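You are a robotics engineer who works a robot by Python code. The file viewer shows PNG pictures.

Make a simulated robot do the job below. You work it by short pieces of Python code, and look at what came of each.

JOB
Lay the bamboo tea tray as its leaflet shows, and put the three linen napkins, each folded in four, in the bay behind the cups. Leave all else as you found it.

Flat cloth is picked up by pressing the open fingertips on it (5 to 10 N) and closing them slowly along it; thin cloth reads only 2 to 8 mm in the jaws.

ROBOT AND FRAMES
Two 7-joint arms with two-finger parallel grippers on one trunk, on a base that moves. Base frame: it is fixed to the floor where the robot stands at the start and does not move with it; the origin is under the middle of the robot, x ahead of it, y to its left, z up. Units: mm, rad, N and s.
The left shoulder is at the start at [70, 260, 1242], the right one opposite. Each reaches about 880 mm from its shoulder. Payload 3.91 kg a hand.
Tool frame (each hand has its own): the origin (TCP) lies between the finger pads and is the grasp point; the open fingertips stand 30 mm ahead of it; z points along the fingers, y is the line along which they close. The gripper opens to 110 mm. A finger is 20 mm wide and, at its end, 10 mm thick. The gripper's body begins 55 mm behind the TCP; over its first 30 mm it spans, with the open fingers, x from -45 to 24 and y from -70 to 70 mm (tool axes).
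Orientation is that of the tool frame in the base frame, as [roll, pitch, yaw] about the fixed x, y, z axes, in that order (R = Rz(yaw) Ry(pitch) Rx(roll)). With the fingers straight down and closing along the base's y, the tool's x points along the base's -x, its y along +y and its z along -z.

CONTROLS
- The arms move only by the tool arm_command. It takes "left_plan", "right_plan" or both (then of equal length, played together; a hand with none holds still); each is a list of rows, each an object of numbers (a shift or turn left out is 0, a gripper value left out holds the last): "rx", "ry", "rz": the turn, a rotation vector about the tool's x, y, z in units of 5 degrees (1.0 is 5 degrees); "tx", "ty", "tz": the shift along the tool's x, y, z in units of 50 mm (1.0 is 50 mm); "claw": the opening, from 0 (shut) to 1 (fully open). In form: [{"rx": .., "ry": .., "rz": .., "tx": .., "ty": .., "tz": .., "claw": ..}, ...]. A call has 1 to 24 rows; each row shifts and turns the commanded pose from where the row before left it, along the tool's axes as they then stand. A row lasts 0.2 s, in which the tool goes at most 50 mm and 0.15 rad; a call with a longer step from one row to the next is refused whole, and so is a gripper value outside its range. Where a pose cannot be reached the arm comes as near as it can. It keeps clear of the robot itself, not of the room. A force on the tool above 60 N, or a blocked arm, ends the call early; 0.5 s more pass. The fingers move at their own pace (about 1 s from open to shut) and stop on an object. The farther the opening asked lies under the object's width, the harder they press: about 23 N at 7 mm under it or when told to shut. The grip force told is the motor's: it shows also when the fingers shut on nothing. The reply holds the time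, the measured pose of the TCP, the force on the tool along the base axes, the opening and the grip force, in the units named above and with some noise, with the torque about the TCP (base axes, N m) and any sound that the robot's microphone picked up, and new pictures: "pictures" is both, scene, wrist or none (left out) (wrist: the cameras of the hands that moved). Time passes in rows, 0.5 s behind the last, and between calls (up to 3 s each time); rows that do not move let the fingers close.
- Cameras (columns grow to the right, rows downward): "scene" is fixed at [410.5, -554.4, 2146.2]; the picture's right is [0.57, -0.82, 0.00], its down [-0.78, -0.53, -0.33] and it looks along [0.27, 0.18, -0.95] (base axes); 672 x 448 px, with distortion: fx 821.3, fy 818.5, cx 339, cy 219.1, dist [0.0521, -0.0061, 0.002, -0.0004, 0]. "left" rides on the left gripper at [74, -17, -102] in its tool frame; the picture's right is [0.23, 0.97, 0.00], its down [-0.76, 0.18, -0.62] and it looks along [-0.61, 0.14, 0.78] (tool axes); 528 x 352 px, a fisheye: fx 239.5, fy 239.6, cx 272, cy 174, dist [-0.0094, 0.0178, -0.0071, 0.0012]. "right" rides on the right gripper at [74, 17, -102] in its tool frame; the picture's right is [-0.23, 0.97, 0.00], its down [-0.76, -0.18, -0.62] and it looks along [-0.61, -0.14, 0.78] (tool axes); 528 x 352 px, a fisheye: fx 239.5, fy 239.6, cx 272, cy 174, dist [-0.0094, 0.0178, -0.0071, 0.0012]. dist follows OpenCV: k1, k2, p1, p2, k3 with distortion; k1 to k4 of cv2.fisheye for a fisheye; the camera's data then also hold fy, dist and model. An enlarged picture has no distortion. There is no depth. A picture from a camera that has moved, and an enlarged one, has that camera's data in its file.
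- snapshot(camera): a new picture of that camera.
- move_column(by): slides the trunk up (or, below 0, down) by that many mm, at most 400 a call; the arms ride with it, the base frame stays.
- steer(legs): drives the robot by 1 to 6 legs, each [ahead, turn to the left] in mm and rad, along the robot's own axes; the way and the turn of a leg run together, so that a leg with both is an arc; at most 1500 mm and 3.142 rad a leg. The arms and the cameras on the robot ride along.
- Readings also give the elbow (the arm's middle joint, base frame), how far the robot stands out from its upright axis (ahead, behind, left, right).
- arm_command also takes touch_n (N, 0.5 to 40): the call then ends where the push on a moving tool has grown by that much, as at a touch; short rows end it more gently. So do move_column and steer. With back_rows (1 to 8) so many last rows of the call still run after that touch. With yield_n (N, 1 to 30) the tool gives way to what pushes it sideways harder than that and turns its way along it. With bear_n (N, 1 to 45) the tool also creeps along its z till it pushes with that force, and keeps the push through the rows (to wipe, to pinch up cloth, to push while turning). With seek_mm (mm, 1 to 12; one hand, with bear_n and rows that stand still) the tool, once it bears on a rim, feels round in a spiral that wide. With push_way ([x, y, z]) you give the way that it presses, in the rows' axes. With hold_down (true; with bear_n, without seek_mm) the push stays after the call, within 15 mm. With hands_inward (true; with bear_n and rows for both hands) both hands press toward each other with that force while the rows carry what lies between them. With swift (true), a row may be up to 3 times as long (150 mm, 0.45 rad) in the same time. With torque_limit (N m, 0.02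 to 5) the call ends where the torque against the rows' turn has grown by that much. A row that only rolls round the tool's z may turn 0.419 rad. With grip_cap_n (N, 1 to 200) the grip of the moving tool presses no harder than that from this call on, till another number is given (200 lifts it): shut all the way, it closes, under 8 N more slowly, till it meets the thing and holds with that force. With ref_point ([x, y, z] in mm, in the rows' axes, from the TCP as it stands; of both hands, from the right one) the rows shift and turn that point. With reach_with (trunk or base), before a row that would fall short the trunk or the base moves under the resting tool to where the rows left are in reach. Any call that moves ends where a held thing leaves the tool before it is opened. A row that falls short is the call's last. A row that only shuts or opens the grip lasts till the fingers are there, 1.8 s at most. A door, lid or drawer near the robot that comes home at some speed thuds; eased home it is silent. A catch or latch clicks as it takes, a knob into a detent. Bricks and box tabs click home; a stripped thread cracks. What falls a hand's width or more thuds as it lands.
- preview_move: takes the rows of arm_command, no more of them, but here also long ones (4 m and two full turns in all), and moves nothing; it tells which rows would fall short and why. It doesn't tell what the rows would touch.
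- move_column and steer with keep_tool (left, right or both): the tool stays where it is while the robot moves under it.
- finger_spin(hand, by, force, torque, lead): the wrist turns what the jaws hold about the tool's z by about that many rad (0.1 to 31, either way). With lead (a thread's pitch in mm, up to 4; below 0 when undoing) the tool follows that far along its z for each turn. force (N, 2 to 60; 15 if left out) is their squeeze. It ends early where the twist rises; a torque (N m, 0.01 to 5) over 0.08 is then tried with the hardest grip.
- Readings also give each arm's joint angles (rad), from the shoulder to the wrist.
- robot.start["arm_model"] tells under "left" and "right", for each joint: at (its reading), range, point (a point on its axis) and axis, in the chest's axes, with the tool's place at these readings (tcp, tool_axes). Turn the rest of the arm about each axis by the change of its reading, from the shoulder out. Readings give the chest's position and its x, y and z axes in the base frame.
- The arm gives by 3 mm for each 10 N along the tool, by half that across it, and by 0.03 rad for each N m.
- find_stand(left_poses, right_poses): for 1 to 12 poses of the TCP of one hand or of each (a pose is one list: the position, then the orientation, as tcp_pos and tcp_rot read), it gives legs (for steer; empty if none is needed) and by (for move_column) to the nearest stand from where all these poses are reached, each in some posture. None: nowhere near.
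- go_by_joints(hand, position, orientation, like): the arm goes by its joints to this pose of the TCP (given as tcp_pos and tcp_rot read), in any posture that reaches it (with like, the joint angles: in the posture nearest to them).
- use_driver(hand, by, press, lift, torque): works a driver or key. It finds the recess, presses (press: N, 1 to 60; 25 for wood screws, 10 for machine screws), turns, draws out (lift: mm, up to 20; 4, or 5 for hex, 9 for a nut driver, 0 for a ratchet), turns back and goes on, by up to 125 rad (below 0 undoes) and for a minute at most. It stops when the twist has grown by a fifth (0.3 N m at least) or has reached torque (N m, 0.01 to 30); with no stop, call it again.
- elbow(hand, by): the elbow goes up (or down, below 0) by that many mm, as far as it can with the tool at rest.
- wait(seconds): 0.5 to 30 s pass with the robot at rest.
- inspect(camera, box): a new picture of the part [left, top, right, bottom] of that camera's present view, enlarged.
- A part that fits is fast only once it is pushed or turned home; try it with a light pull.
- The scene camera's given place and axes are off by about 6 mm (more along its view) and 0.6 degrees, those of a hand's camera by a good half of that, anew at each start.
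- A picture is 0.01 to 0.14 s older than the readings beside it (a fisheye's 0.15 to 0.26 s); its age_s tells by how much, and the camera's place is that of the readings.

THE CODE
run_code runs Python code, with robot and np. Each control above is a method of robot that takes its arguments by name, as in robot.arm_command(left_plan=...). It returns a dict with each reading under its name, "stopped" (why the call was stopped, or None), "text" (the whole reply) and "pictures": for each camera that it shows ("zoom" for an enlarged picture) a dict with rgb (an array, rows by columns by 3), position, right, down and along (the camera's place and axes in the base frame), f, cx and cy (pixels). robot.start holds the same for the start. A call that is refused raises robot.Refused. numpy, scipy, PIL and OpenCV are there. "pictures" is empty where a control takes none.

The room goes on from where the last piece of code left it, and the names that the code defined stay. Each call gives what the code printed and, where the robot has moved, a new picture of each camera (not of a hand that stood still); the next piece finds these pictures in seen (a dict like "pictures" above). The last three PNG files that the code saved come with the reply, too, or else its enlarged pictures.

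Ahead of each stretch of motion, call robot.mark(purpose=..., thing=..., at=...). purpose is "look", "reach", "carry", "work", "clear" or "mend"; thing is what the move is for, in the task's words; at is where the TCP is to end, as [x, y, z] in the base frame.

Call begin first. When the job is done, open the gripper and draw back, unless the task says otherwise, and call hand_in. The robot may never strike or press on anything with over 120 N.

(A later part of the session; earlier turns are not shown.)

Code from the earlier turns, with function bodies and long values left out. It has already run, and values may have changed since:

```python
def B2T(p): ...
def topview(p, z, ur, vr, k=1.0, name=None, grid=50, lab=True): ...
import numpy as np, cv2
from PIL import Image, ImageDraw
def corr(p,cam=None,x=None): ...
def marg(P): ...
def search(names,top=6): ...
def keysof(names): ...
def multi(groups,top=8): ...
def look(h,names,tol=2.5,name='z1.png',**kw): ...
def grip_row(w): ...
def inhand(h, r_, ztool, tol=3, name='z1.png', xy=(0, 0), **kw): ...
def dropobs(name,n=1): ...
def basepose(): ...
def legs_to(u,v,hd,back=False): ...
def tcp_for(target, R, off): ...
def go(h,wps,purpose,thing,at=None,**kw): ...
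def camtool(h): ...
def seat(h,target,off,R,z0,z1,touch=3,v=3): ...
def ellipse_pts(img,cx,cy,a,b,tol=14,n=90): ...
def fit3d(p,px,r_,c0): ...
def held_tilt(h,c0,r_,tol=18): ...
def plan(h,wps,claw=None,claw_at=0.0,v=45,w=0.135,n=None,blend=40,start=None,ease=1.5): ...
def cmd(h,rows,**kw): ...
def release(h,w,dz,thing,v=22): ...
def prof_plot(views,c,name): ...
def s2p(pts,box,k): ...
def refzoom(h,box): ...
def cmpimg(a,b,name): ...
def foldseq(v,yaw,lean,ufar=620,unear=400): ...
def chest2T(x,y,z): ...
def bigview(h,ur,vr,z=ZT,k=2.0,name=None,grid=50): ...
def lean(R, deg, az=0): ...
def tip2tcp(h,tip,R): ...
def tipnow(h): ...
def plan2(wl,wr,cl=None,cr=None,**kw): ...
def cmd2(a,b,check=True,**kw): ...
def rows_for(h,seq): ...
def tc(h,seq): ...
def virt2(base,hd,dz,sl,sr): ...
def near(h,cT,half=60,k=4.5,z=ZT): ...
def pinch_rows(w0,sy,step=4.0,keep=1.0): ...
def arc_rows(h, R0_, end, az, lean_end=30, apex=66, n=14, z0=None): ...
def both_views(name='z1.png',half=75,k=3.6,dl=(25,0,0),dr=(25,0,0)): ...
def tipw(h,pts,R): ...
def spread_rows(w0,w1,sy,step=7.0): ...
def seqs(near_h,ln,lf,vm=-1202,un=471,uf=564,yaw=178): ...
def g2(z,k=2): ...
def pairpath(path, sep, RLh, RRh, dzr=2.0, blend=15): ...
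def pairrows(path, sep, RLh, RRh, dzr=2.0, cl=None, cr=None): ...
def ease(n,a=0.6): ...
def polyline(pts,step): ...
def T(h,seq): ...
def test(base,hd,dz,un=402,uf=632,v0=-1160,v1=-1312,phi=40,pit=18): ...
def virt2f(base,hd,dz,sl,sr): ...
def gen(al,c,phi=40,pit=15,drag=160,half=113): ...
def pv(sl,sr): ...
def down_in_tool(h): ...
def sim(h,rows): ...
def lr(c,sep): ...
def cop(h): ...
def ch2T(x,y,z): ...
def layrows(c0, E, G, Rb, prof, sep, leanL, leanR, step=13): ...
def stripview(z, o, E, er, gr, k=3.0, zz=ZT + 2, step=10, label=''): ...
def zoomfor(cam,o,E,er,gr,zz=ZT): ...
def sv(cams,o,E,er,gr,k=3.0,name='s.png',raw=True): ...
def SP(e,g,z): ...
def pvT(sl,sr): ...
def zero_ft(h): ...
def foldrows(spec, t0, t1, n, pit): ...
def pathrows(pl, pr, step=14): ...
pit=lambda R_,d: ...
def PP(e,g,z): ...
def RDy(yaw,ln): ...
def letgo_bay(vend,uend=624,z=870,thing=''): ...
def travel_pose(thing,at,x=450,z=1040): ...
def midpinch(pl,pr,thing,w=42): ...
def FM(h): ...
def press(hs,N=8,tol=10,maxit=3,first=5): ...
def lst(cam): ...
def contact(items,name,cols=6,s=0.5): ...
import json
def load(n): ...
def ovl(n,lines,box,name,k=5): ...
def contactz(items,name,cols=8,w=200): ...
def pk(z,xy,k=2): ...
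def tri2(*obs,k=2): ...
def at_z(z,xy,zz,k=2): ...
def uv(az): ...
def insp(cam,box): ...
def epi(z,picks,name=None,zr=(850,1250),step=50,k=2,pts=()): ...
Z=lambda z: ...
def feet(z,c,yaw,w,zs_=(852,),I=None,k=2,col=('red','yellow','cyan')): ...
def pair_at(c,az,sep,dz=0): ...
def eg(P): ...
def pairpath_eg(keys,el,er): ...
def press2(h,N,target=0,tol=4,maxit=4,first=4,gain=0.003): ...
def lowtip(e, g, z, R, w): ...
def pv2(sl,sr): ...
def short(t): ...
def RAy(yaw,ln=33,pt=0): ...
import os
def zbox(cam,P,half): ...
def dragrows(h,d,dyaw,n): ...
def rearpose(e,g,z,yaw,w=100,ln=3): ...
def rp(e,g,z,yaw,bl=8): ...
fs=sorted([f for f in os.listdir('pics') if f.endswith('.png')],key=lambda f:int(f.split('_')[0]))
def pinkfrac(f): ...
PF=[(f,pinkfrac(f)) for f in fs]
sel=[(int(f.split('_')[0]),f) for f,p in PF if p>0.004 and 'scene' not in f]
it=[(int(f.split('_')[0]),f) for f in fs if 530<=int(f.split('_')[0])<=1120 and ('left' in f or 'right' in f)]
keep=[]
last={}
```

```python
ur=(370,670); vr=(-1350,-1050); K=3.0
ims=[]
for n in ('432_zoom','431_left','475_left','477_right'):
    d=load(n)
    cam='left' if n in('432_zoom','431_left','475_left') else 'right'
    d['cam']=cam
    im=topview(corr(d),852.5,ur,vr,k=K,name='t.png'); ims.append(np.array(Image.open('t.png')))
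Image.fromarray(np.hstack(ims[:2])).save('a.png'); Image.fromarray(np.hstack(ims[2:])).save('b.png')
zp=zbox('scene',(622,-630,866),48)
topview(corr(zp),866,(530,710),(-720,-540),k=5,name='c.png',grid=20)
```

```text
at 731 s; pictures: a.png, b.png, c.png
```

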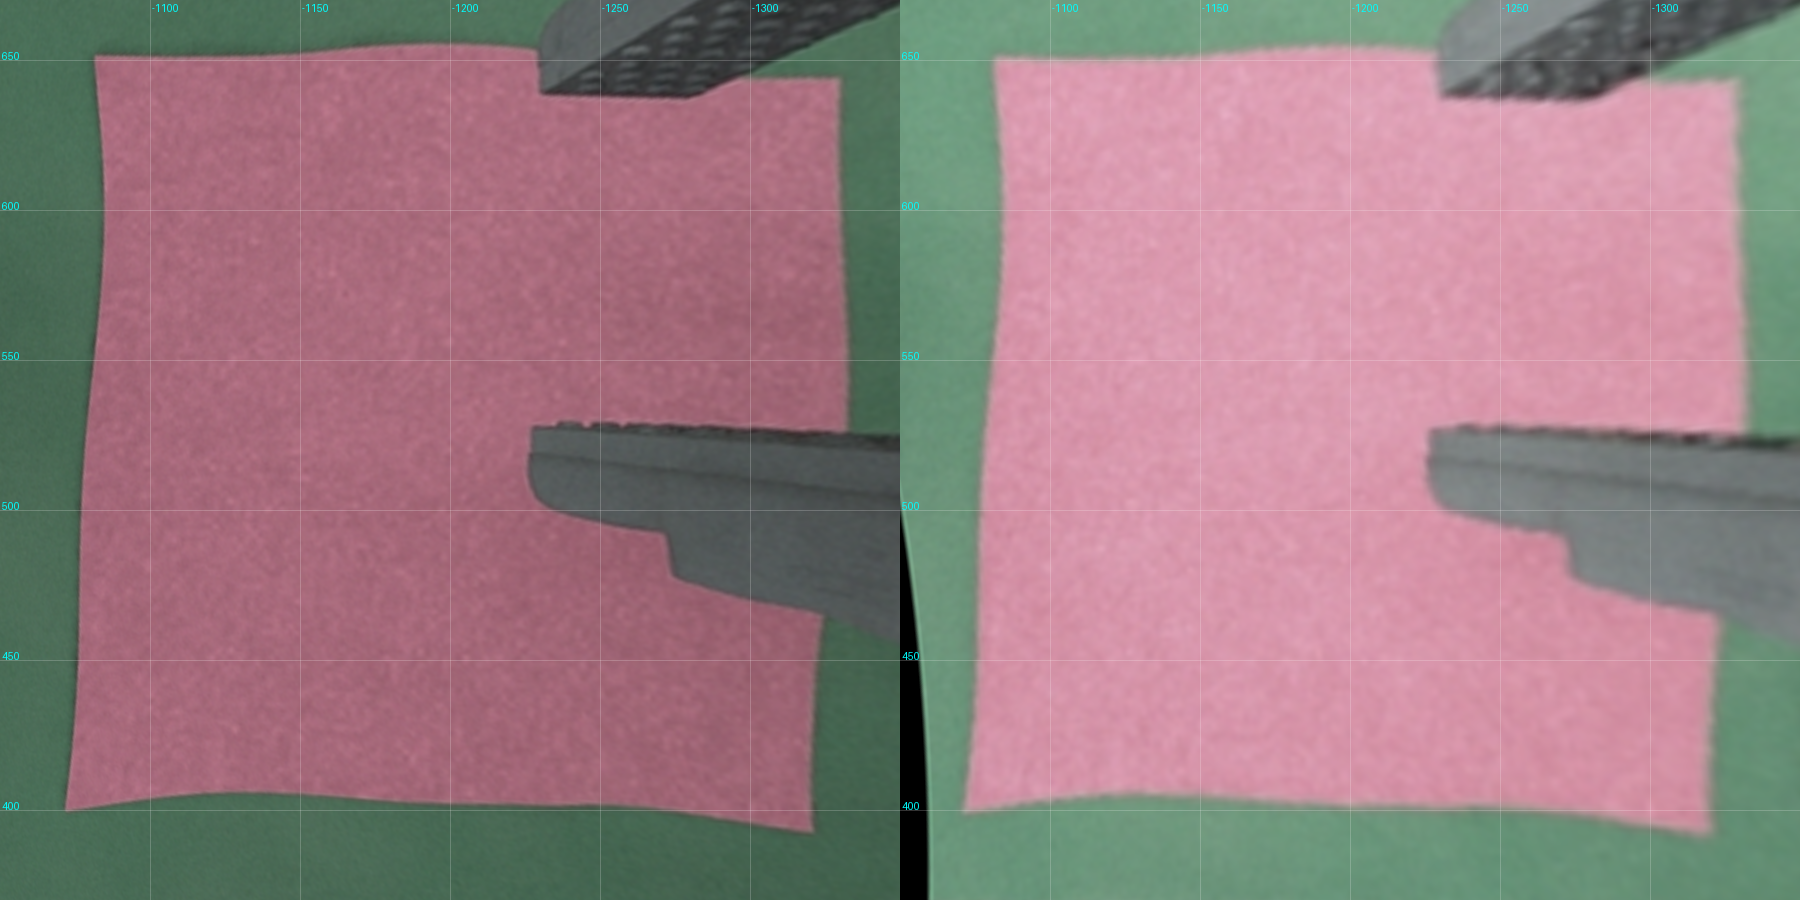

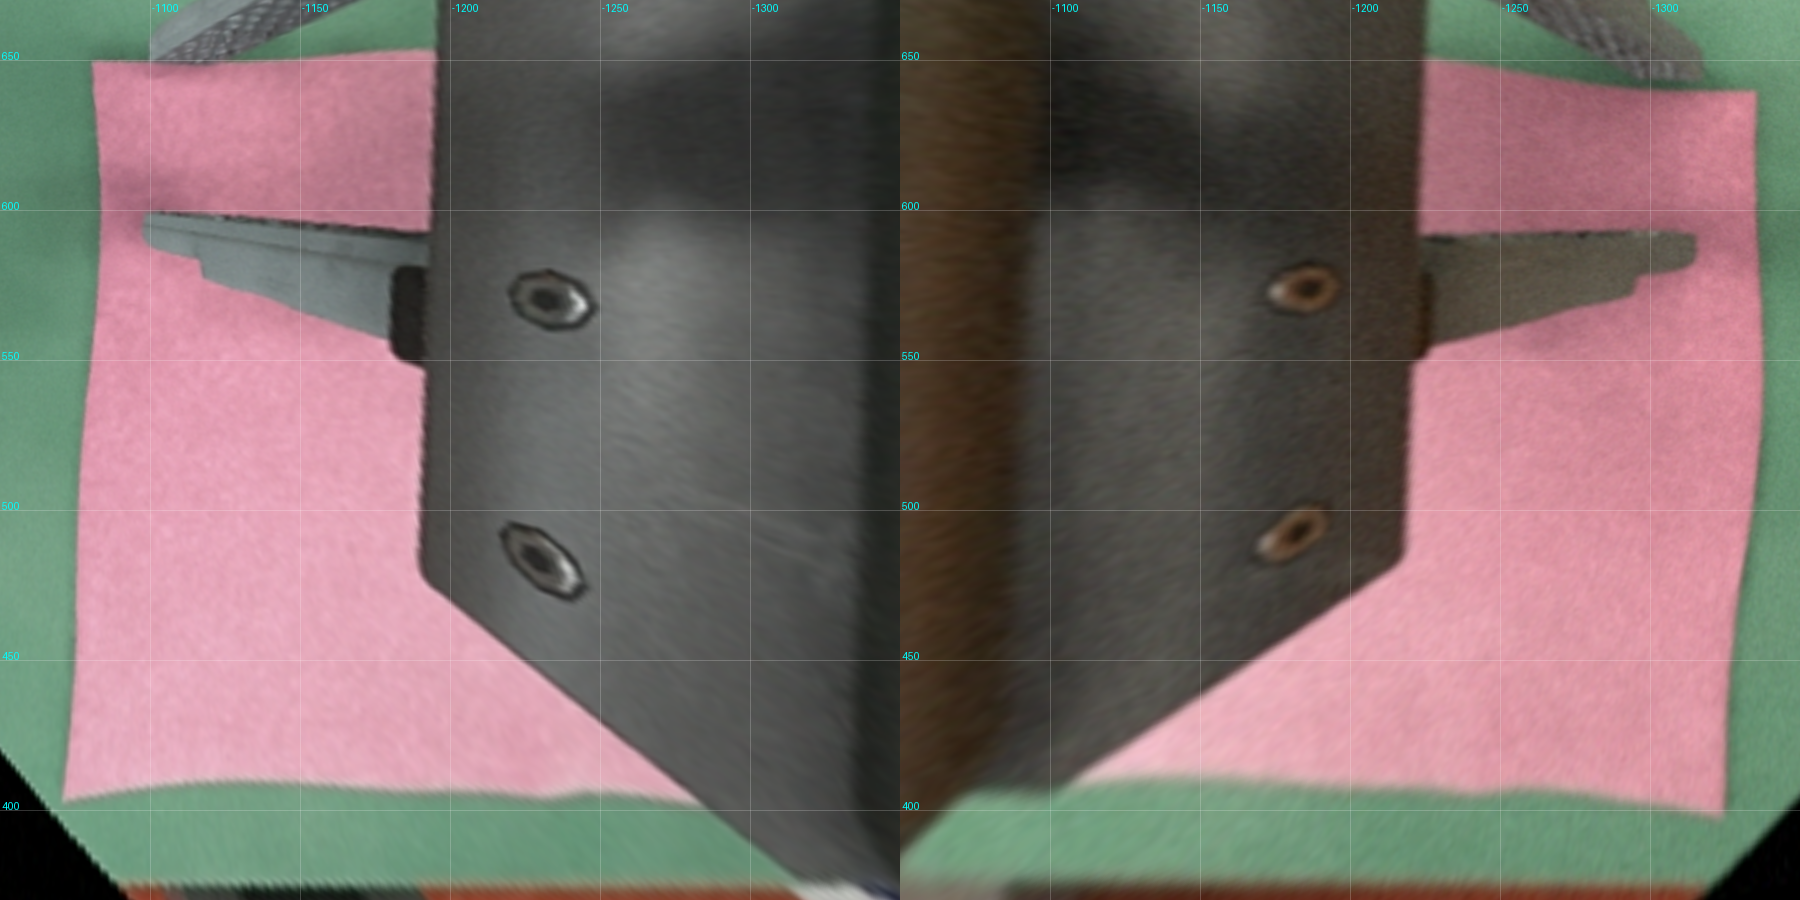

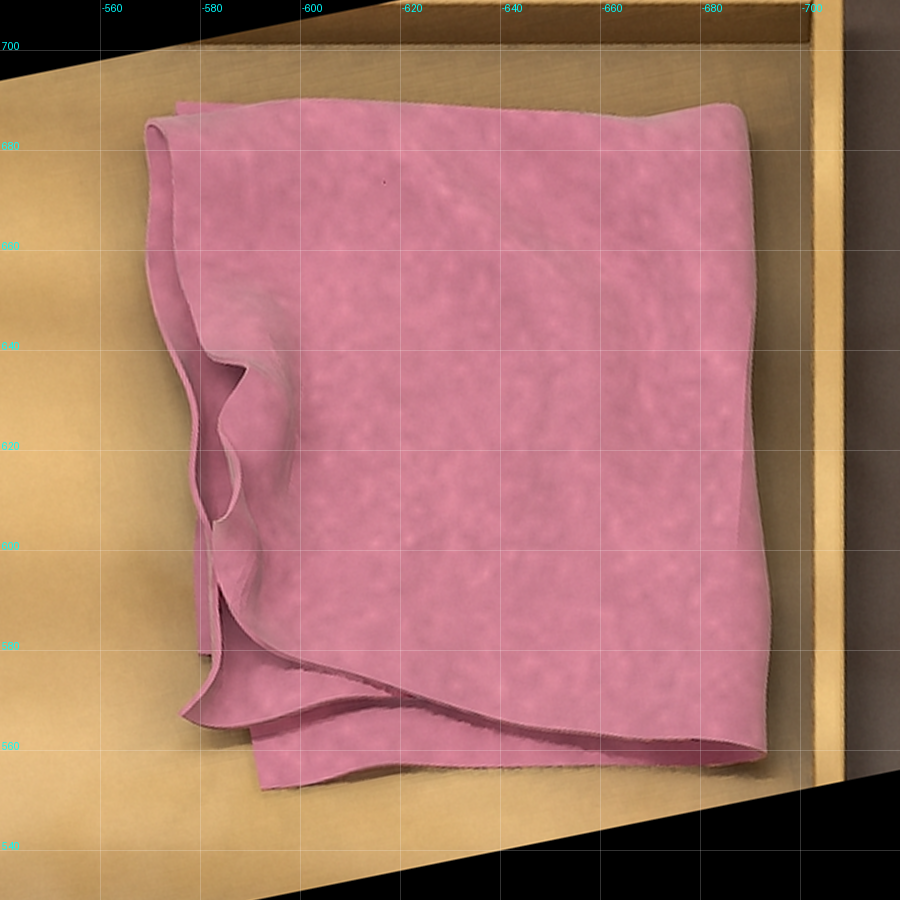

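```python
KK=1.5
def bp(im,s1=1.0,s2=5):
    g=np.log(im[...,:3].astype(np.float32).mean(2)+1); return cv2.GaussianBlur(g,(0,0),s1)-cv2.GaussianBlur(g,(0,0),s2)
def rect(d,z,ur,vr,k=KK):
    im=topview(corr(d),z,ur,vr,k=k*3); return cv2.resize(im,None,fx=1/3,fy=1/3,interpolation=cv2.INTER_AREA)
d=load('432_zoom'); d['cam']='left'
PUR,PVR=(370,670),(-1350,-1050)
ref=rect(d,852.5,PUR,PVR); a=ref.astype(float); m=((a[...,0]>a[...,1]*1.3)&(a[...,2]>a[...,1])).astype(np.uint8); m=cv2.erode(m,np.ones((15,15),np.uint8))
REF=np.clip(bp(ref),-0.04,0.04)*m
def match(d,z,c,half=22,angs=range(-16,17,2),verbose=True,REF=None):
    REF=globals()['REF'] if REF is None else REF
    big=rect(d,z,(c[0]-45,c[0]+45),(c[1]-45,c[1]+45)); B=np.clip(bp(big),-0.04,0.04); n=B.shape[0]; hh=int(half*KK); out=[]
    for fl in (0,1):
        B1=B[:,::-1].copy() if fl else B
        for q in range(4):
            best=(0,)
            for an in angs:
                M=cv2.getRotationMatrix2D((n/2-.5,n/2-.5),90*q+an,1.0); P=cv2.warpAffine(B1,M,(n,n))[n//2-hh:n//2+hh,n//2-hh:n//2+hh]
                R=cv2.matchTemplate(REF.astype(np.float32),P.astype(np.float32),cv2.TM_CCORR); en=cv2.boxFilter(REF.astype(np.float32)**2,-1,(2*hh,2*hh),normalize=False,anchor=(0,0))[:R.shape[0],:R.shape[1]]
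                R=R/np.sqrt(np.maximum(en,0.5*np.median(en[en>0]))*(P**2).sum())
                _,mx,_,loc=cv2.minMaxLoc(R)
                if mx>best[0]: best=(round(mx,3),fl,90*q+an,round(PUR[1]-(loc[1]+hh)/KK),round(PVR[1]-(loc[0]+hh)/KK))
            out.append(best)
    out.sort(reverse=True)
    if verbose: print(c,out[:4])
    return out
for c in ((655,-625),(655,-660),(610,-625),(610,-660)): match(zp,866,c)
```

```text
(655, -625) [(0.301, 0, 82, 429, -1147), (0.277, 1, 194, 637, -1103), (0.248, 0, -16, 408, -1194), (0.247, 1, 274, 578, -1197)]
(655, -660) [(0.287, 0, 176, 529, -1179), (0.281, 0, 256, 625, -1305), (0.261, 0, -6, 555, -1215), (0.257, 1, 16, 431, -1266)]
(610, -625) [(0.296, 1, 8, 555, -1092), (0.272, 0, 78, 608, -1272), (0.269, 0, 254, 526, -1275), (0.268, 1, 88, 555, -1191)]
(610, -660) [(0.271, 1, 104, 443, -1262), (0.266, 1, 166, 525, -1274), (0.258, 0, 100, 607, -1261), (0.257, 1, -2, 561, -1178)]
at 731 s; pictures: none, as the robot has not moved
```

```python
for n,cam,c in (('475_left','left',(500,-1130)),('436_zoom','left',(460,-1130)),('439_zoom','left',(600,-1125)),('477_right','right',(500,-1280))):
    d=load(n); d['cam']=cam; print(n,end=' '); match(d,852.5,c)
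def vis(B,k=2,g=0.04): return cv2.resize(np.clip((B/g+1)*127,0,255).astype(np.uint8),None,fx=k,fy=k,interpolation=cv2.INTER_CUBIC)
pk_=rect(zp,866,(470,770),(-780,-480))
Image.fromarray(np.hstack([vis(REF),vis(np.clip(bp(pk_),-.04,.04))])).save('a.png')
```

```text
475_left (500, -1130) [(0.796, 0, 0, 499, -1132), (0.301, 1, 82, 452, -1161), (0.271, 0, 78, 467, -1104), (0.257, 1, 186, 575, -1109)]
436_zoom (460, -1130) [(0.825, 0, 0, 460, -1129), (0.272, 1, -4, 609, -1189), (0.265, 0, 98, 647, -1111), (0.26, 1, 256, 467, -1293)]
439_zoom (600, -1125) [(0.418, 0, 0, 600, -1125), (0.412, 1, 106, 645, -1271), (0.412, 0, 264, 645, -1272), (0.402, 0, 74, 521, -1301)]
477_right (500, -1280) [(0.275, 0, 258, 606, -1261), (0.263, 0, 164, 479, -1237), (0.257, 0, -16, 435, -1192), (0.254, 0, 96, 581, -1190)]
at 731 s; pictures: a.png
```

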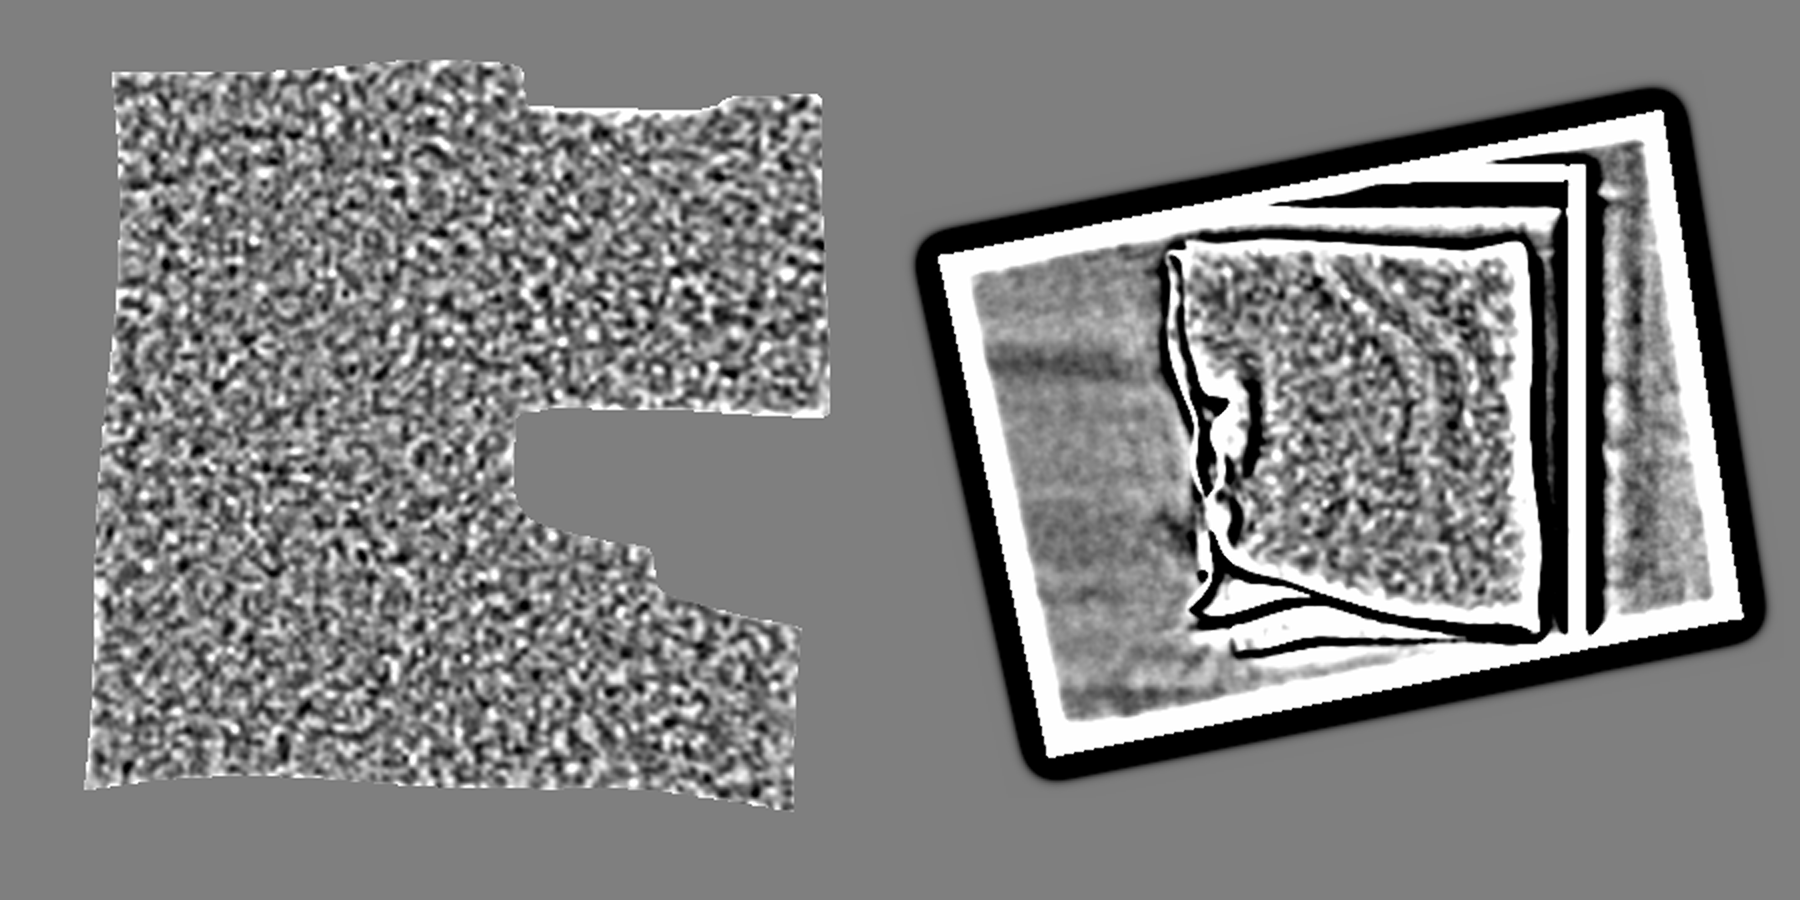

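```python
def camof(n):
    i=int(n.split('_')[0]); c=n.split('_')[1]
    if c!='zoom': return c
    p=np.array(json.load(open(f'pics/{n}.json'))['position'])
    if p[2]>2000: return 'scene'
    best=None
    for f in fs:
        j=int(f.split('_')[0]); cc=f[:-4].split('_')[1]
        if abs(j-i)<=12 and cc in('left','right'):
            dd=np.linalg.norm(np.array(json.load(open('pics/'+f[:-4]+'.json'))['position'])-p)
            if best is None or dd<best[0]: best=(dd,cc)
    return best[1]
def L(n):
    d=load(n); d['cam']=camof(n); return d
ims=[]
for n,ur_,vr_ in (('540_zoom',(370,670),(-1350,-1050)),('827_zoom',(370,670),(-1350,-1050)),('829_zoom',(370,670),(-1350,-1050)),('976_zoom',(380,680),(-150,150))):
    d=L(n); topview(corr(d),855,ur_,vr_,k=2,name='t.png'); ims.append(np.array(Image.open('t.png'))); print(n,d['cam'],B2T(d['position']).round())
Image.fromarray(np.vstack([np.hstack(ims[:2]),np.hstack(ims[2:])])).save('a.png')
```

```text
540_zoom left [  590. -1189.  1057.]
827_zoom left [  470. -1017.  1036.]
829_zoom right [  505. -1242.  1042.]
976_zoom right [ 614. -129. 1014.]
at 731 s; pictures: t.png, a.png
```

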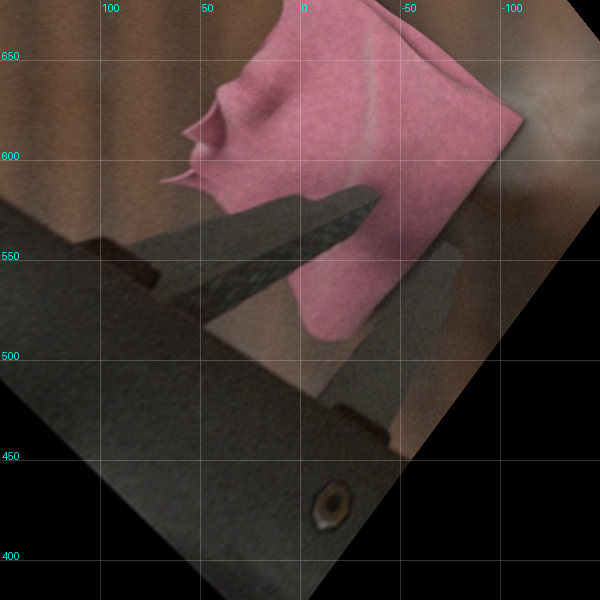

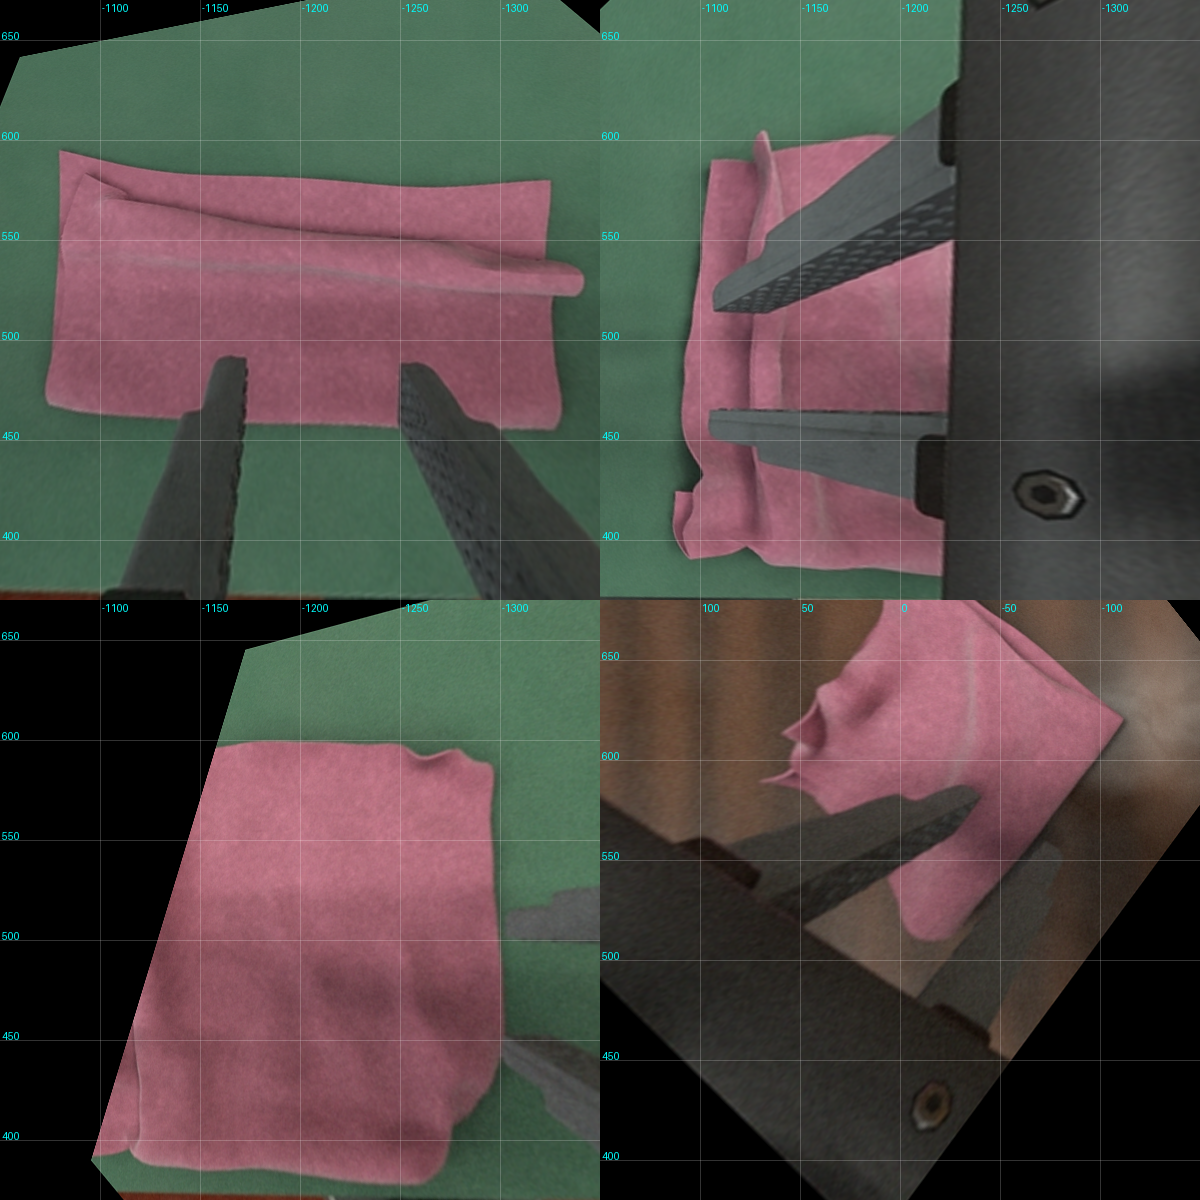

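```python
# complete the reference with the right camera's view
d=L('477_right'); r2=rect(d,852.5,PUR,PVR); a=r2.astype(float); m2=cv2.erode(((a[...,0]>a[...,1]*1.25)&(a[...,2]>a[...,1])).astype(np.uint8),np.ones((15,15),np.uint8))
R2=np.clip(bp(r2),-0.04,0.04)*m2
REF1=REF.copy()
print(match(d,852.5,(440,-1280))[0])
def match2(d,z,c,half=15,angs=range(-18,19,3),scs=((1,1),(1.07,1),(1,1.07),(1.07,1.07),(.94,1),(1,.94),(.94,.94)),REFS=None,top=3):
    RF=(REF if REFS is None else REFS).astype(np.float32)
    big=rect(d,z,(c[0]-36,c[0]+36),(c[1]-36,c[1]+36)); B=np.clip(bp(big),-0.04,0.04); n=B.shape[0]; hh=int(half*KK); out=[]
    en=cv2.boxFilter(RF**2,-1,(2*hh,2*hh),normalize=False,anchor=(0,0))[:RF.shape[0]-2*hh+1,:RF.shape[1]-2*hh+1]; en=np.sqrt(np.maximum(en,0.7*np.median(en[en>1e-3])))
    for fl in (0,1):
        B1=B[:,::-1].copy() if fl else B
        for q in range(4):
            best=(0,)
            for an in angs:
                for sx,sy in scs:
                    A=np.diag([sx,sy])@cv2.getRotationMatrix2D((0,0),90*q+an,1.0)[:,:2]; M=np.c_[A,np.array([hh-.5,hh-.5])-A@np.array([n/2-.5,n/2-.5])]
                    P=cv2.warpAffine(B1,M,(2*hh,2*hh)).astype(np.float32); R=cv2.matchTemplate(RF,P,cv2.TM_CCORR)/en/np.sqrt((P**2).sum())
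                    _,mx,_,loc=cv2.minMaxLoc(R)
                    if mx>best[0]: best=(round(mx,2),fl,90*q+an,round(PUR[1]-(loc[1]+hh)/KK),round(PVR[1]-(loc[0]+hh)/KK),sx,sy)
            out.append(best)
    out.sort(reverse=True); print(c,out[:top]); return out
import time; t=time.time()
d=L('540_zoom'); match2(d,860,(505,-1120)); match2(d,860,(495,-1205)); print(time.time()-t)
d=L('829_zoom'); match2(d,856,(560,-1200)); match2(d,856,(470,-1200))
d=L('827_zoom'); match2(d,856,(490,-1165))
```

```text
(440, -1280) [(0.538, 0, 0, 435, -1272), (0.277, 1, 194, 630, -1250), (0.256, 1, 274, 608, -1243), (0.255, 1, 106, 455, -1177)]
(0.538, 0, 0, 435, -1272)
(505, -1120) [(0.78, 0, 3, 566, -1121, 1, 1), (0.41, 1, 183, 610, -1209, 1, 1), (0.4, 0, 93, 543, -1271, 1, 1)]
(495, -1205) [(0.69, 0, 0, 558, -1209, 1, 1), (0.41, 0, 282, 593, -1213, 1.07, 1.07), (0.39, 1, 168, 530, -1299, 0.94, 1)]
1.7334849834442139
(560, -1200) [(0.39, 1, 81, 485, -1099, 0.94, 1), (0.39, 0, 276, 611, -1198, 1.07, 1.07), (0.39, 0, 195, 517, -1089, 1.07, 1.07)]
(470, -1200) [(0.39, 1, 276, 527, -1304, 0.94, 0.94), (0.38, 1, 93, 447, -1255, 1, 0.94), (0.37, 0, 78, 519, -1153, 0.94, 0.94)]
(490, -1165) [(0.43, 1, 165, 442, -1275, 1.07, 1), (0.42, 0, 192, 514, -1153, 1.07, 1.07), (0.41, 1, 6, 417, -1232, 0.94, 1)]
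at 731 s; pictures: none, as the robot has not moved
```

```python
ims=[]
for n in ('504_zoom','508_zoom','506_zoom','518_zoom','525_zoom','531_zoom'):
    d=L(n); topview(corr(d),857,(370,670),(-1350,-1050),k=2,name='t.png'); ims.append(np.array(Image.open('t.png'))); print(n,d['cam'],B2T(d['position']).round())
Image.fromarray(np.vstack([np.hstack(ims[:3]),np.hstack(ims[3:])])).save('a.png'); os.remove('t.png')
```

```text
504_zoom left [  370. -1017.   972.]
508_zoom left [  370. -1017.   972.]
506_zoom right [  359. -1377.   968.]
518_zoom left [  436. -1018.  1054.]
525_zoom left [  524. -1022.   990.]
531_zoom left [  542. -1022.   989.]
at 731 s; pictures: a.png
```

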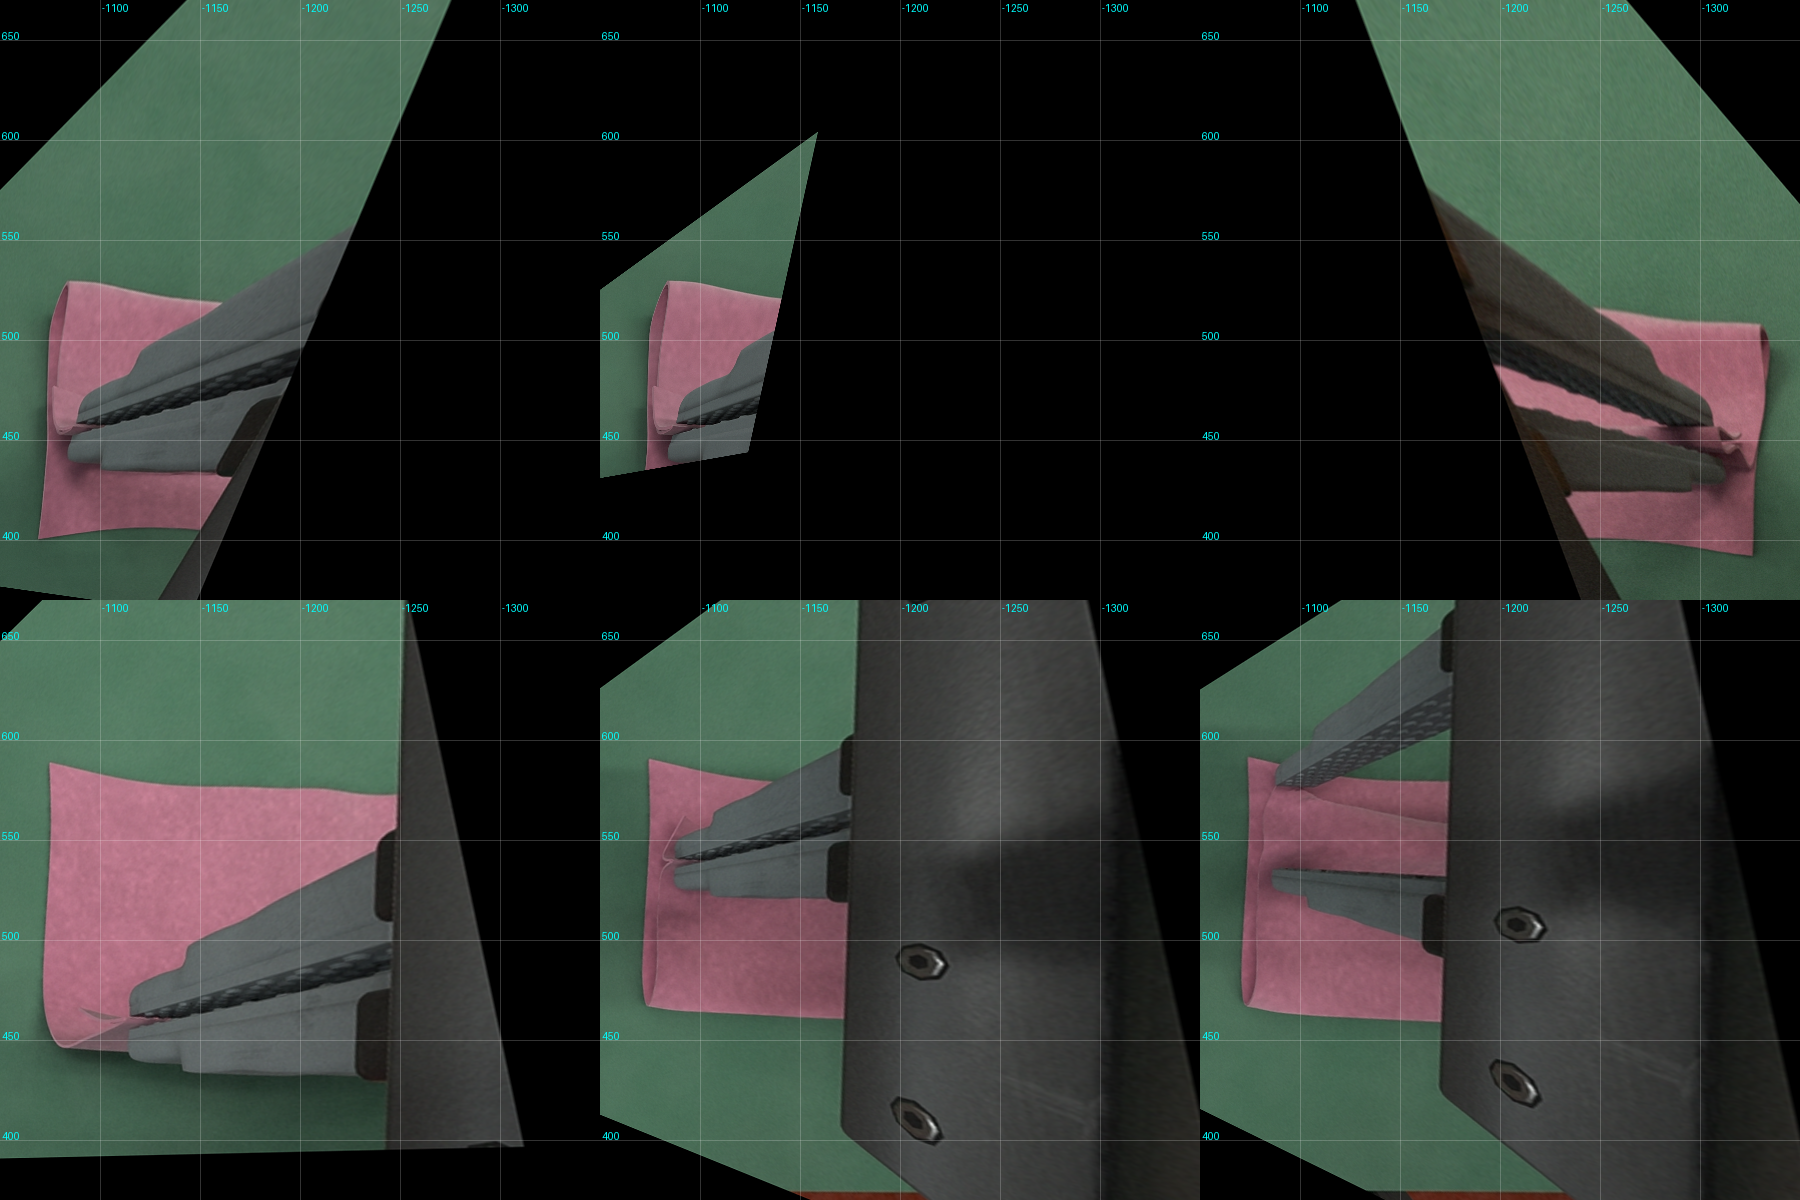

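```python
d=L('518_zoom'); match2(d,853,(540,-1115)); match2(d,853,(548,-1160))
for c in ((660,-610),(660,-640),(665,-665),(630,-625),(630,-660),(600,-625),(600,-660),(590,-665)): match2(zp,865,c,half=13,angs=range(-30,31,3))
```

```text
(540, -1115) [(0.44, 1, 285, 411, -1305, 0.94, 0.94), (0.42, 0, -9, 435, -1140, 1, 1.07), (0.4, 1, 75, 561, -1195, 1, 0.94)]
(548, -1160) [(0.45, 0, 3, 407, -1244, 1.07, 1.07), (0.43, 0, 183, 579, -1303, 0.94, 1), (0.42, 1, 15, 571, -1099, 1.07, 1)]
(660, -610) [(0.46, 1, 66, 540, -1151, 0.94, 0.94), (0.45, 1, 30, 565, -1192, 1, 0.94), (0.43, 0, 267, 577, -1312, 1, 1)]
(660, -640) [(0.49, 1, 192, 418, -1227, 1.07, 1), (0.48, 0, 72, 644, -1193, 1.07, 1), (0.45, 1, 273, 618, -1266, 1, 1.07)]
(665, -665) [(0.45, 1, 105, 557, -1194, 0.94, 0.94), (0.44, 1, 186, 593, -1229, 0.94, 0.94), (0.44, 0, 201, 623, -1235, 1.07, 1)]
(630, -625) [(0.48, 1, 12, 633, -1183, 1.07, 1.07), (0.47, 1, 102, 581, -1239, 1.07, 1), (0.46, 0, 87, 577, -1305, 1, 0.94)]
(630, -660) [(0.49, 0, 279, 630, -1133, 1, 1), (0.46, 1, -3, 423, -1293, 1, 0.94), (0.46, 0, 177, 463, -1140, 1.07, 1.07)]
(600, -625) [(0.49, 1, -12, 443, -1301, 1.07, 1.07), (0.49, 0, 288, 614, -1177, 1.07, 1), (0.48, 0, 72, 614, -1205, 1, 1.07)]
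(600, -660) [(0.48, 1, 204, 417, -1117, 1.07, 1.07), (0.48, 1, 72, 446, -1101, 0.94, 0.94), (0.46, 0, 243, 539, -1253, 1.07, 1.07)]
(590, -665) [(0.48, 1, 168, 543, -1284, 0.94, 1), (0.46, 1, 120, 463, -1218, 1.07, 1.07), (0.46, 0, 111, 472, -1225, 1.07, 1)]
at 731 s; pictures: none, as the robot has not moved
```

```python
def mkref(n,z):
    d=L(n); r_=rect(d,z,PUR,PVR); a=r_.astype(float); m=cv2.erode(((a[...,0]>a[...,1]*1.22)&(a[...,2]>a[...,1])).astype(np.uint8),np.ones((11,11),np.uint8))
    return np.clip(bp(r_),-0.04,0.04)*m
UR={n:mkref(n,z) for n,z in (('518_zoom',853),('520_zoom',853),('504_zoom',860),('506_zoom',860))}
Image.fromarray(np.hstack([vis(x,1) for x in UR.values()])).save('a.png')
for n,RF in UR.items():
    print(n)
    for c in ((660,-610),(660,-640),(665,-665),(630,-625),(630,-660),(600,-625),(595,-662)): match2(zp,865,c,half=13,angs=range(-24,25,3),REFS=RF,top=2)
```

```text
518_zoom
(660, -610) [(0.45, 1, 18, 569, -1236, 1.07, 1.07), (0.45, 0, 72, 466, -1082, 1.07, 1.07)]
(660, -640) [(0.49, 0, 24, 577, -1111, 1.07, 1), (0.48, 1, 165, 549, -1228, 1, 1.07)]
(665, -665) [(0.43, 1, 204, 551, -1135, 0.94, 0.94), (0.42, 1, 114, 540, -1135, 1.07, 1)]
(630, -625) [(0.43, 0, 294, 509, -1125, 1.07, 1.07), (0.42, 1, 291, 545, -1153, 1, 0.94)]
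(630, -660) [(0.45, 1, -15, 535, -1098, 1.07, 1.07), (0.43, 1, 156, 560, -1137, 0.94, 0.94)]
(600, -625) [(0.45, 0, 24, 564, -1161, 1, 0.94), (0.42, 1, 159, 530, -1159, 0.94, 1)]
(595, -662) [(0.45, 0, -15, 553, -1139, 1.07, 1), (0.44, 1, 24, 545, -1156, 1.07, 1.07)]
520_zoom
(660, -610) [(0.45, 0, 69, 485, -1161, 1.07, 1.07), (0.44, 1, -6, 458, -1321, 0.94, 0.94)]
(660, -640) [(0.51, 1, 84, 501, -1259, 1.07, 1.07), (0.49, 0, 186, 549, -1187, 0.94, 0.94)]
(665, -665) [(0.47, 0, 21, 555, -1189, 1.07, 1.07), (0.45, 0, 198, 500, -1271, 0.94, 1)]
(630, -625) [(0.45, 0, 12, 547, -1248, 0.94, 1), (0.44, 1, 285, 528, -1277, 1.07, 1)]
(630, -660) [(0.44, 1, 183, 522, -1276, 1.07, 1), (0.44, 1, 75, 562, -1297, 1, 1.07)]
(600, -625) [(0.45, 1, 78, 557, -1299, 1.07, 1.07), (0.43, 0, -9, 556, -1287, 1, 0.94)]
(595, -662) [(0.42, 1, 273, 558, -1293, 1.07, 1), (0.42, 1, 102, 505, -1301, 1, 1.07)]
504_zoom
(660, -610) [(0.44, 0, 249, 416, -1153, 1.07, 1.07), (0.4, 1, 288, 475, -1088, 1, 1)]
(660, -640) [(0.43, 1, 21, 415, -1149, 1, 1.07), (0.42, 1, 66, 437, -1077, 1.07, 1.07)]
(665, -665) [(0.48, 1, 294, 417, -1125, 1.07, 1.07), (0.45, 1, 204, 425, -1083, 1.07, 1.07)]
(630, -625) [(0.37, 1, 177, 503, -1102, 1.07, 1.07), (0.35, 0, 156, 503, -1100, 0.94, 0.94)]
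(630, -660) [(0.53, 1, 84, 423, -1117, 1, 1.07), (0.51, 0, 273, 423, -1128, 1, 1.07)]
(600, -625) [(0.45, 0, 186, 509, -1126, 1, 1.07), (0.4, 0, -24, 423, -1107, 1.07, 1.07)]
(595, -662) [(0.43, 1, -24, 418, -1143, 1.07, 1.07), (0.4, 1, 267, 425, -1089, 1, 1.07)]
506_zoom
(660, -610) [(0.45, 0, 159, 401, -1301, 1.07, 1.07), (0.42, 1, 183, 398, -1325, 1.07, 1)]
(660, -640) [(0.46, 0, 204, 464, -1248, 1.07, 1.07), (0.45, 0, 24, 444, -1313, 1.07, 1)]
(665, -665) [(0.45, 1, 66, 428, -1309, 1.07, 1), (0.44, 0, -12, 427, -1308, 1, 1.07)]
(630, -625) [(0.37, 0, 168, 481, -1314, 1, 1.07), (0.35, 1, 276, 492, -1290, 1, 1.07)]
(630, -660) [(0.44, 1, 90, 414, -1289, 1, 1.07), (0.43, 0, 171, 477, -1323, 1, 1.07)]
(600, -625) [(0.45, 0, 294, 407, -1292, 1.07, 1.07), (0.42, 0, 24, 489, -1316, 0.94, 0.94)]
(595, -662) [(0.44, 1, 108, 479, -1315, 1.07, 1.07), (0.43, 1, 258, 419, -1315, 1.07, 1.07)]
at 731 s; pictures: a.png
```

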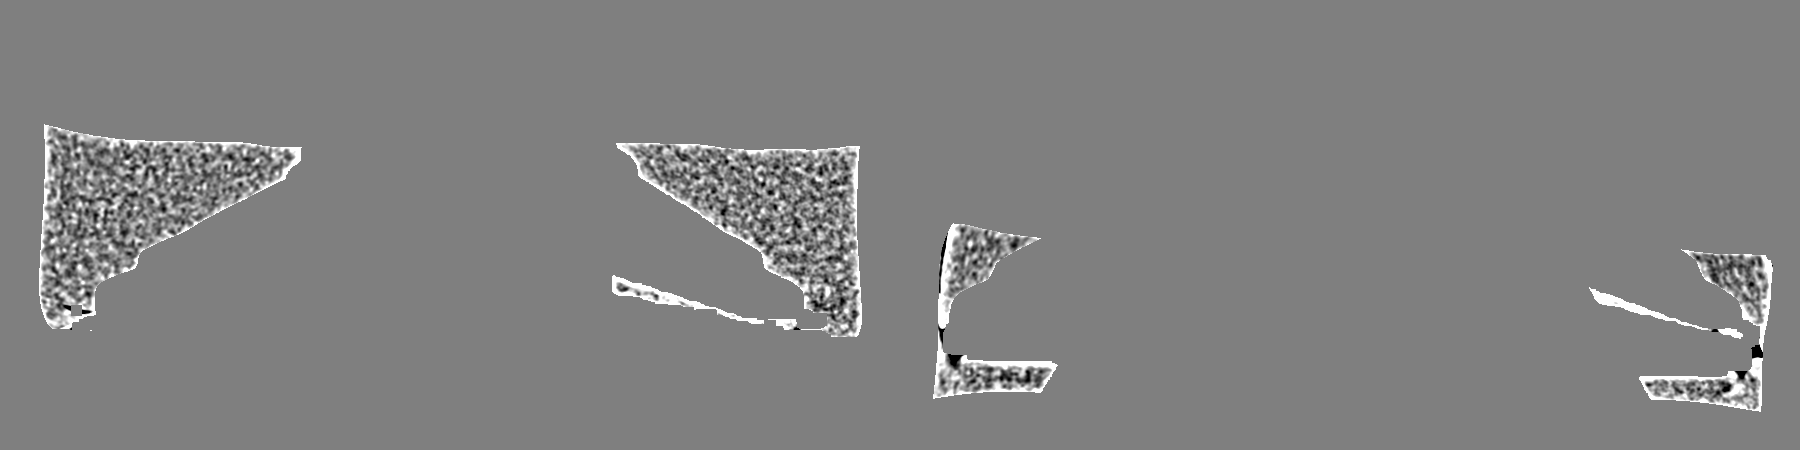

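```python
R829=mkref('829_zoom',856); R827=mkref('827_zoom',856); R837=mkref('837_zoom',856)
print('518 -> 829'); d=L('518_zoom')
for c in ((550,-1110),(550,-1160),(510,-1105)): match2(d,853,c,REFS=R829,top=2)
print('520 -> 829'); d=L('520_zoom')
for c in ((545,-1290),(550,-1245),(505,-1295)): match2(d,853,c,REFS=R829,top=2)
print('packet -> 829')
for c in ((660,-610),(660,-640),(630,-625),(630,-660),(600,-625),(595,-662)): match2(zp,865,c,half=15,angs=range(-24,25,3),REFS=R829,top=2)
Image.fromarray(np.hstack([vis(x,1) for x in (R829,R827,R837)])).save('a.png')
```

```text
518 -> 829
(550, -1110) [(0.42, 1, 264, 462, -1250, 1.07, 1.07), (0.4, 0, 267, 459, -1153, 1.07, 1.07)]
(550, -1160) [(0.4, 0, 285, 564, -1244, 1.07, 1.07), (0.36, 0, 162, 568, -1256, 1.07, 1.07)]
(510, -1105) [(0.42, 1, 252, 422, -1147, 1.07, 1.07), (0.41, 0, 189, 431, -1279, 1, 1)]
520 -> 829
(545, -1290) [(0.42, 0, -18, 549, -1249, 1.07, 1), (0.41, 0, 273, 474, -1119, 1.07, 1.07)]
(550, -1245) [(0.4, 0, 276, 525, -1258, 1.07, 1), (0.38, 1, 78, 572, -1198, 1, 1.07)]
(505, -1295) [(0.47, 1, 183, 577, -1249, 1.07, 1.07), (0.37, 1, 252, 570, -1243, 1.07, 1.07)]
packet -> 829
(660, -610) [(0.52, 0, 180, 511, -1264, 0.94, 1), (0.4, 1, 267, 454, -1223, 1, 0.94)]
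(660, -640) [(0.48, 0, 114, 479, -1131, 1.07, 1.07), (0.45, 1, 24, 483, -1132, 1.07, 1.07)]
(630, -625) [(0.6, 0, 192, 539, -1247, 1, 0.94), (0.41, 1, 186, 413, -1136, 1.07, 1)]
(630, -660) [(0.49, 0, 195, 473, -1246, 1.07, 1.07), (0.47, 1, 204, 483, -1206, 1.07, 1)]
(600, -625) [(0.72, 0, 195, 568, -1241, 0.94, 1), (0.46, 1, 204, 564, -1230, 1, 1.07)]
(595, -662) [(0.65, 0, 189, 567, -1203, 1, 1), (0.43, 1, 105, 587, -1269, 1.07, 1.07)]
at 731 s; pictures: a.png
```

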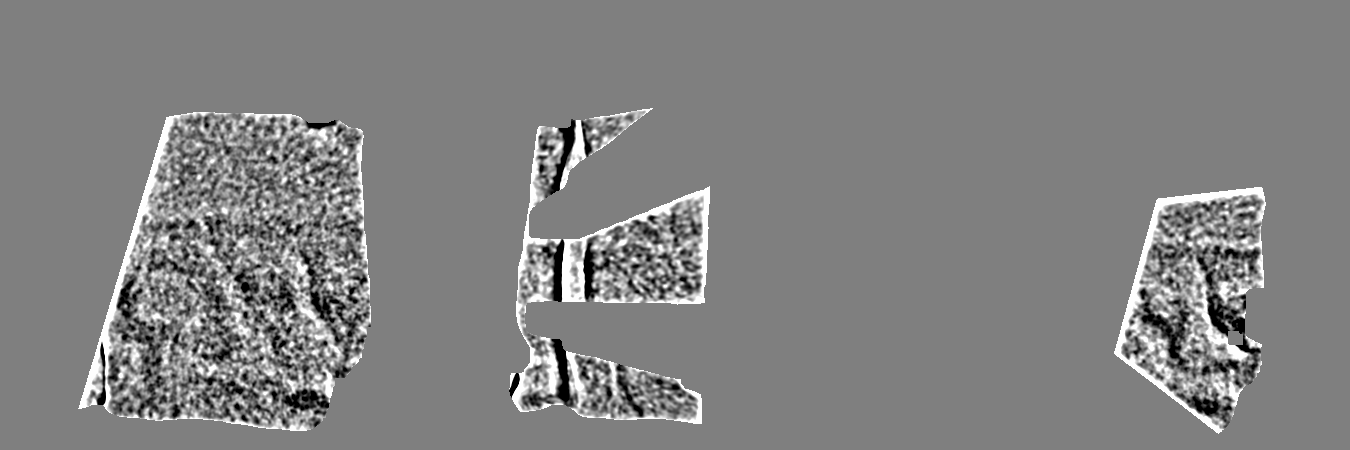

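```python
ims=[]
for n in ('889_zoom','896_zoom','913_zoom','915_zoom','921_zoom','923_zoom','939_zoom','948_zoom'):
    d=L(n); topview(corr(d),857,(370,720),(-150,200),k=1.3,name='t.png'); ims.append(np.array(Image.open('t.png'))); print(n,d['cam'],B2T(d['position']).round())
Image.fromarray(np.vstack([np.hstack(ims[:4]),np.hstack(ims[4:])])).save('a.png'); os.remove('t.png')
```

```text
889_zoom left [721.   0. 997.]
896_zoom right [ 590. -183.  975.]
913_zoom scene [ 157. -672. 2146.]
915_zoom left [ 400.  -60. 1020.]
921_zoom scene [ 157. -672. 2146.]
923_zoom left [402. -62. 984.]
939_zoom left [ 465.  -17. 1039.]
948_zoom left [ 579.   63. 1008.]
at 731 s; pictures: a.png
```

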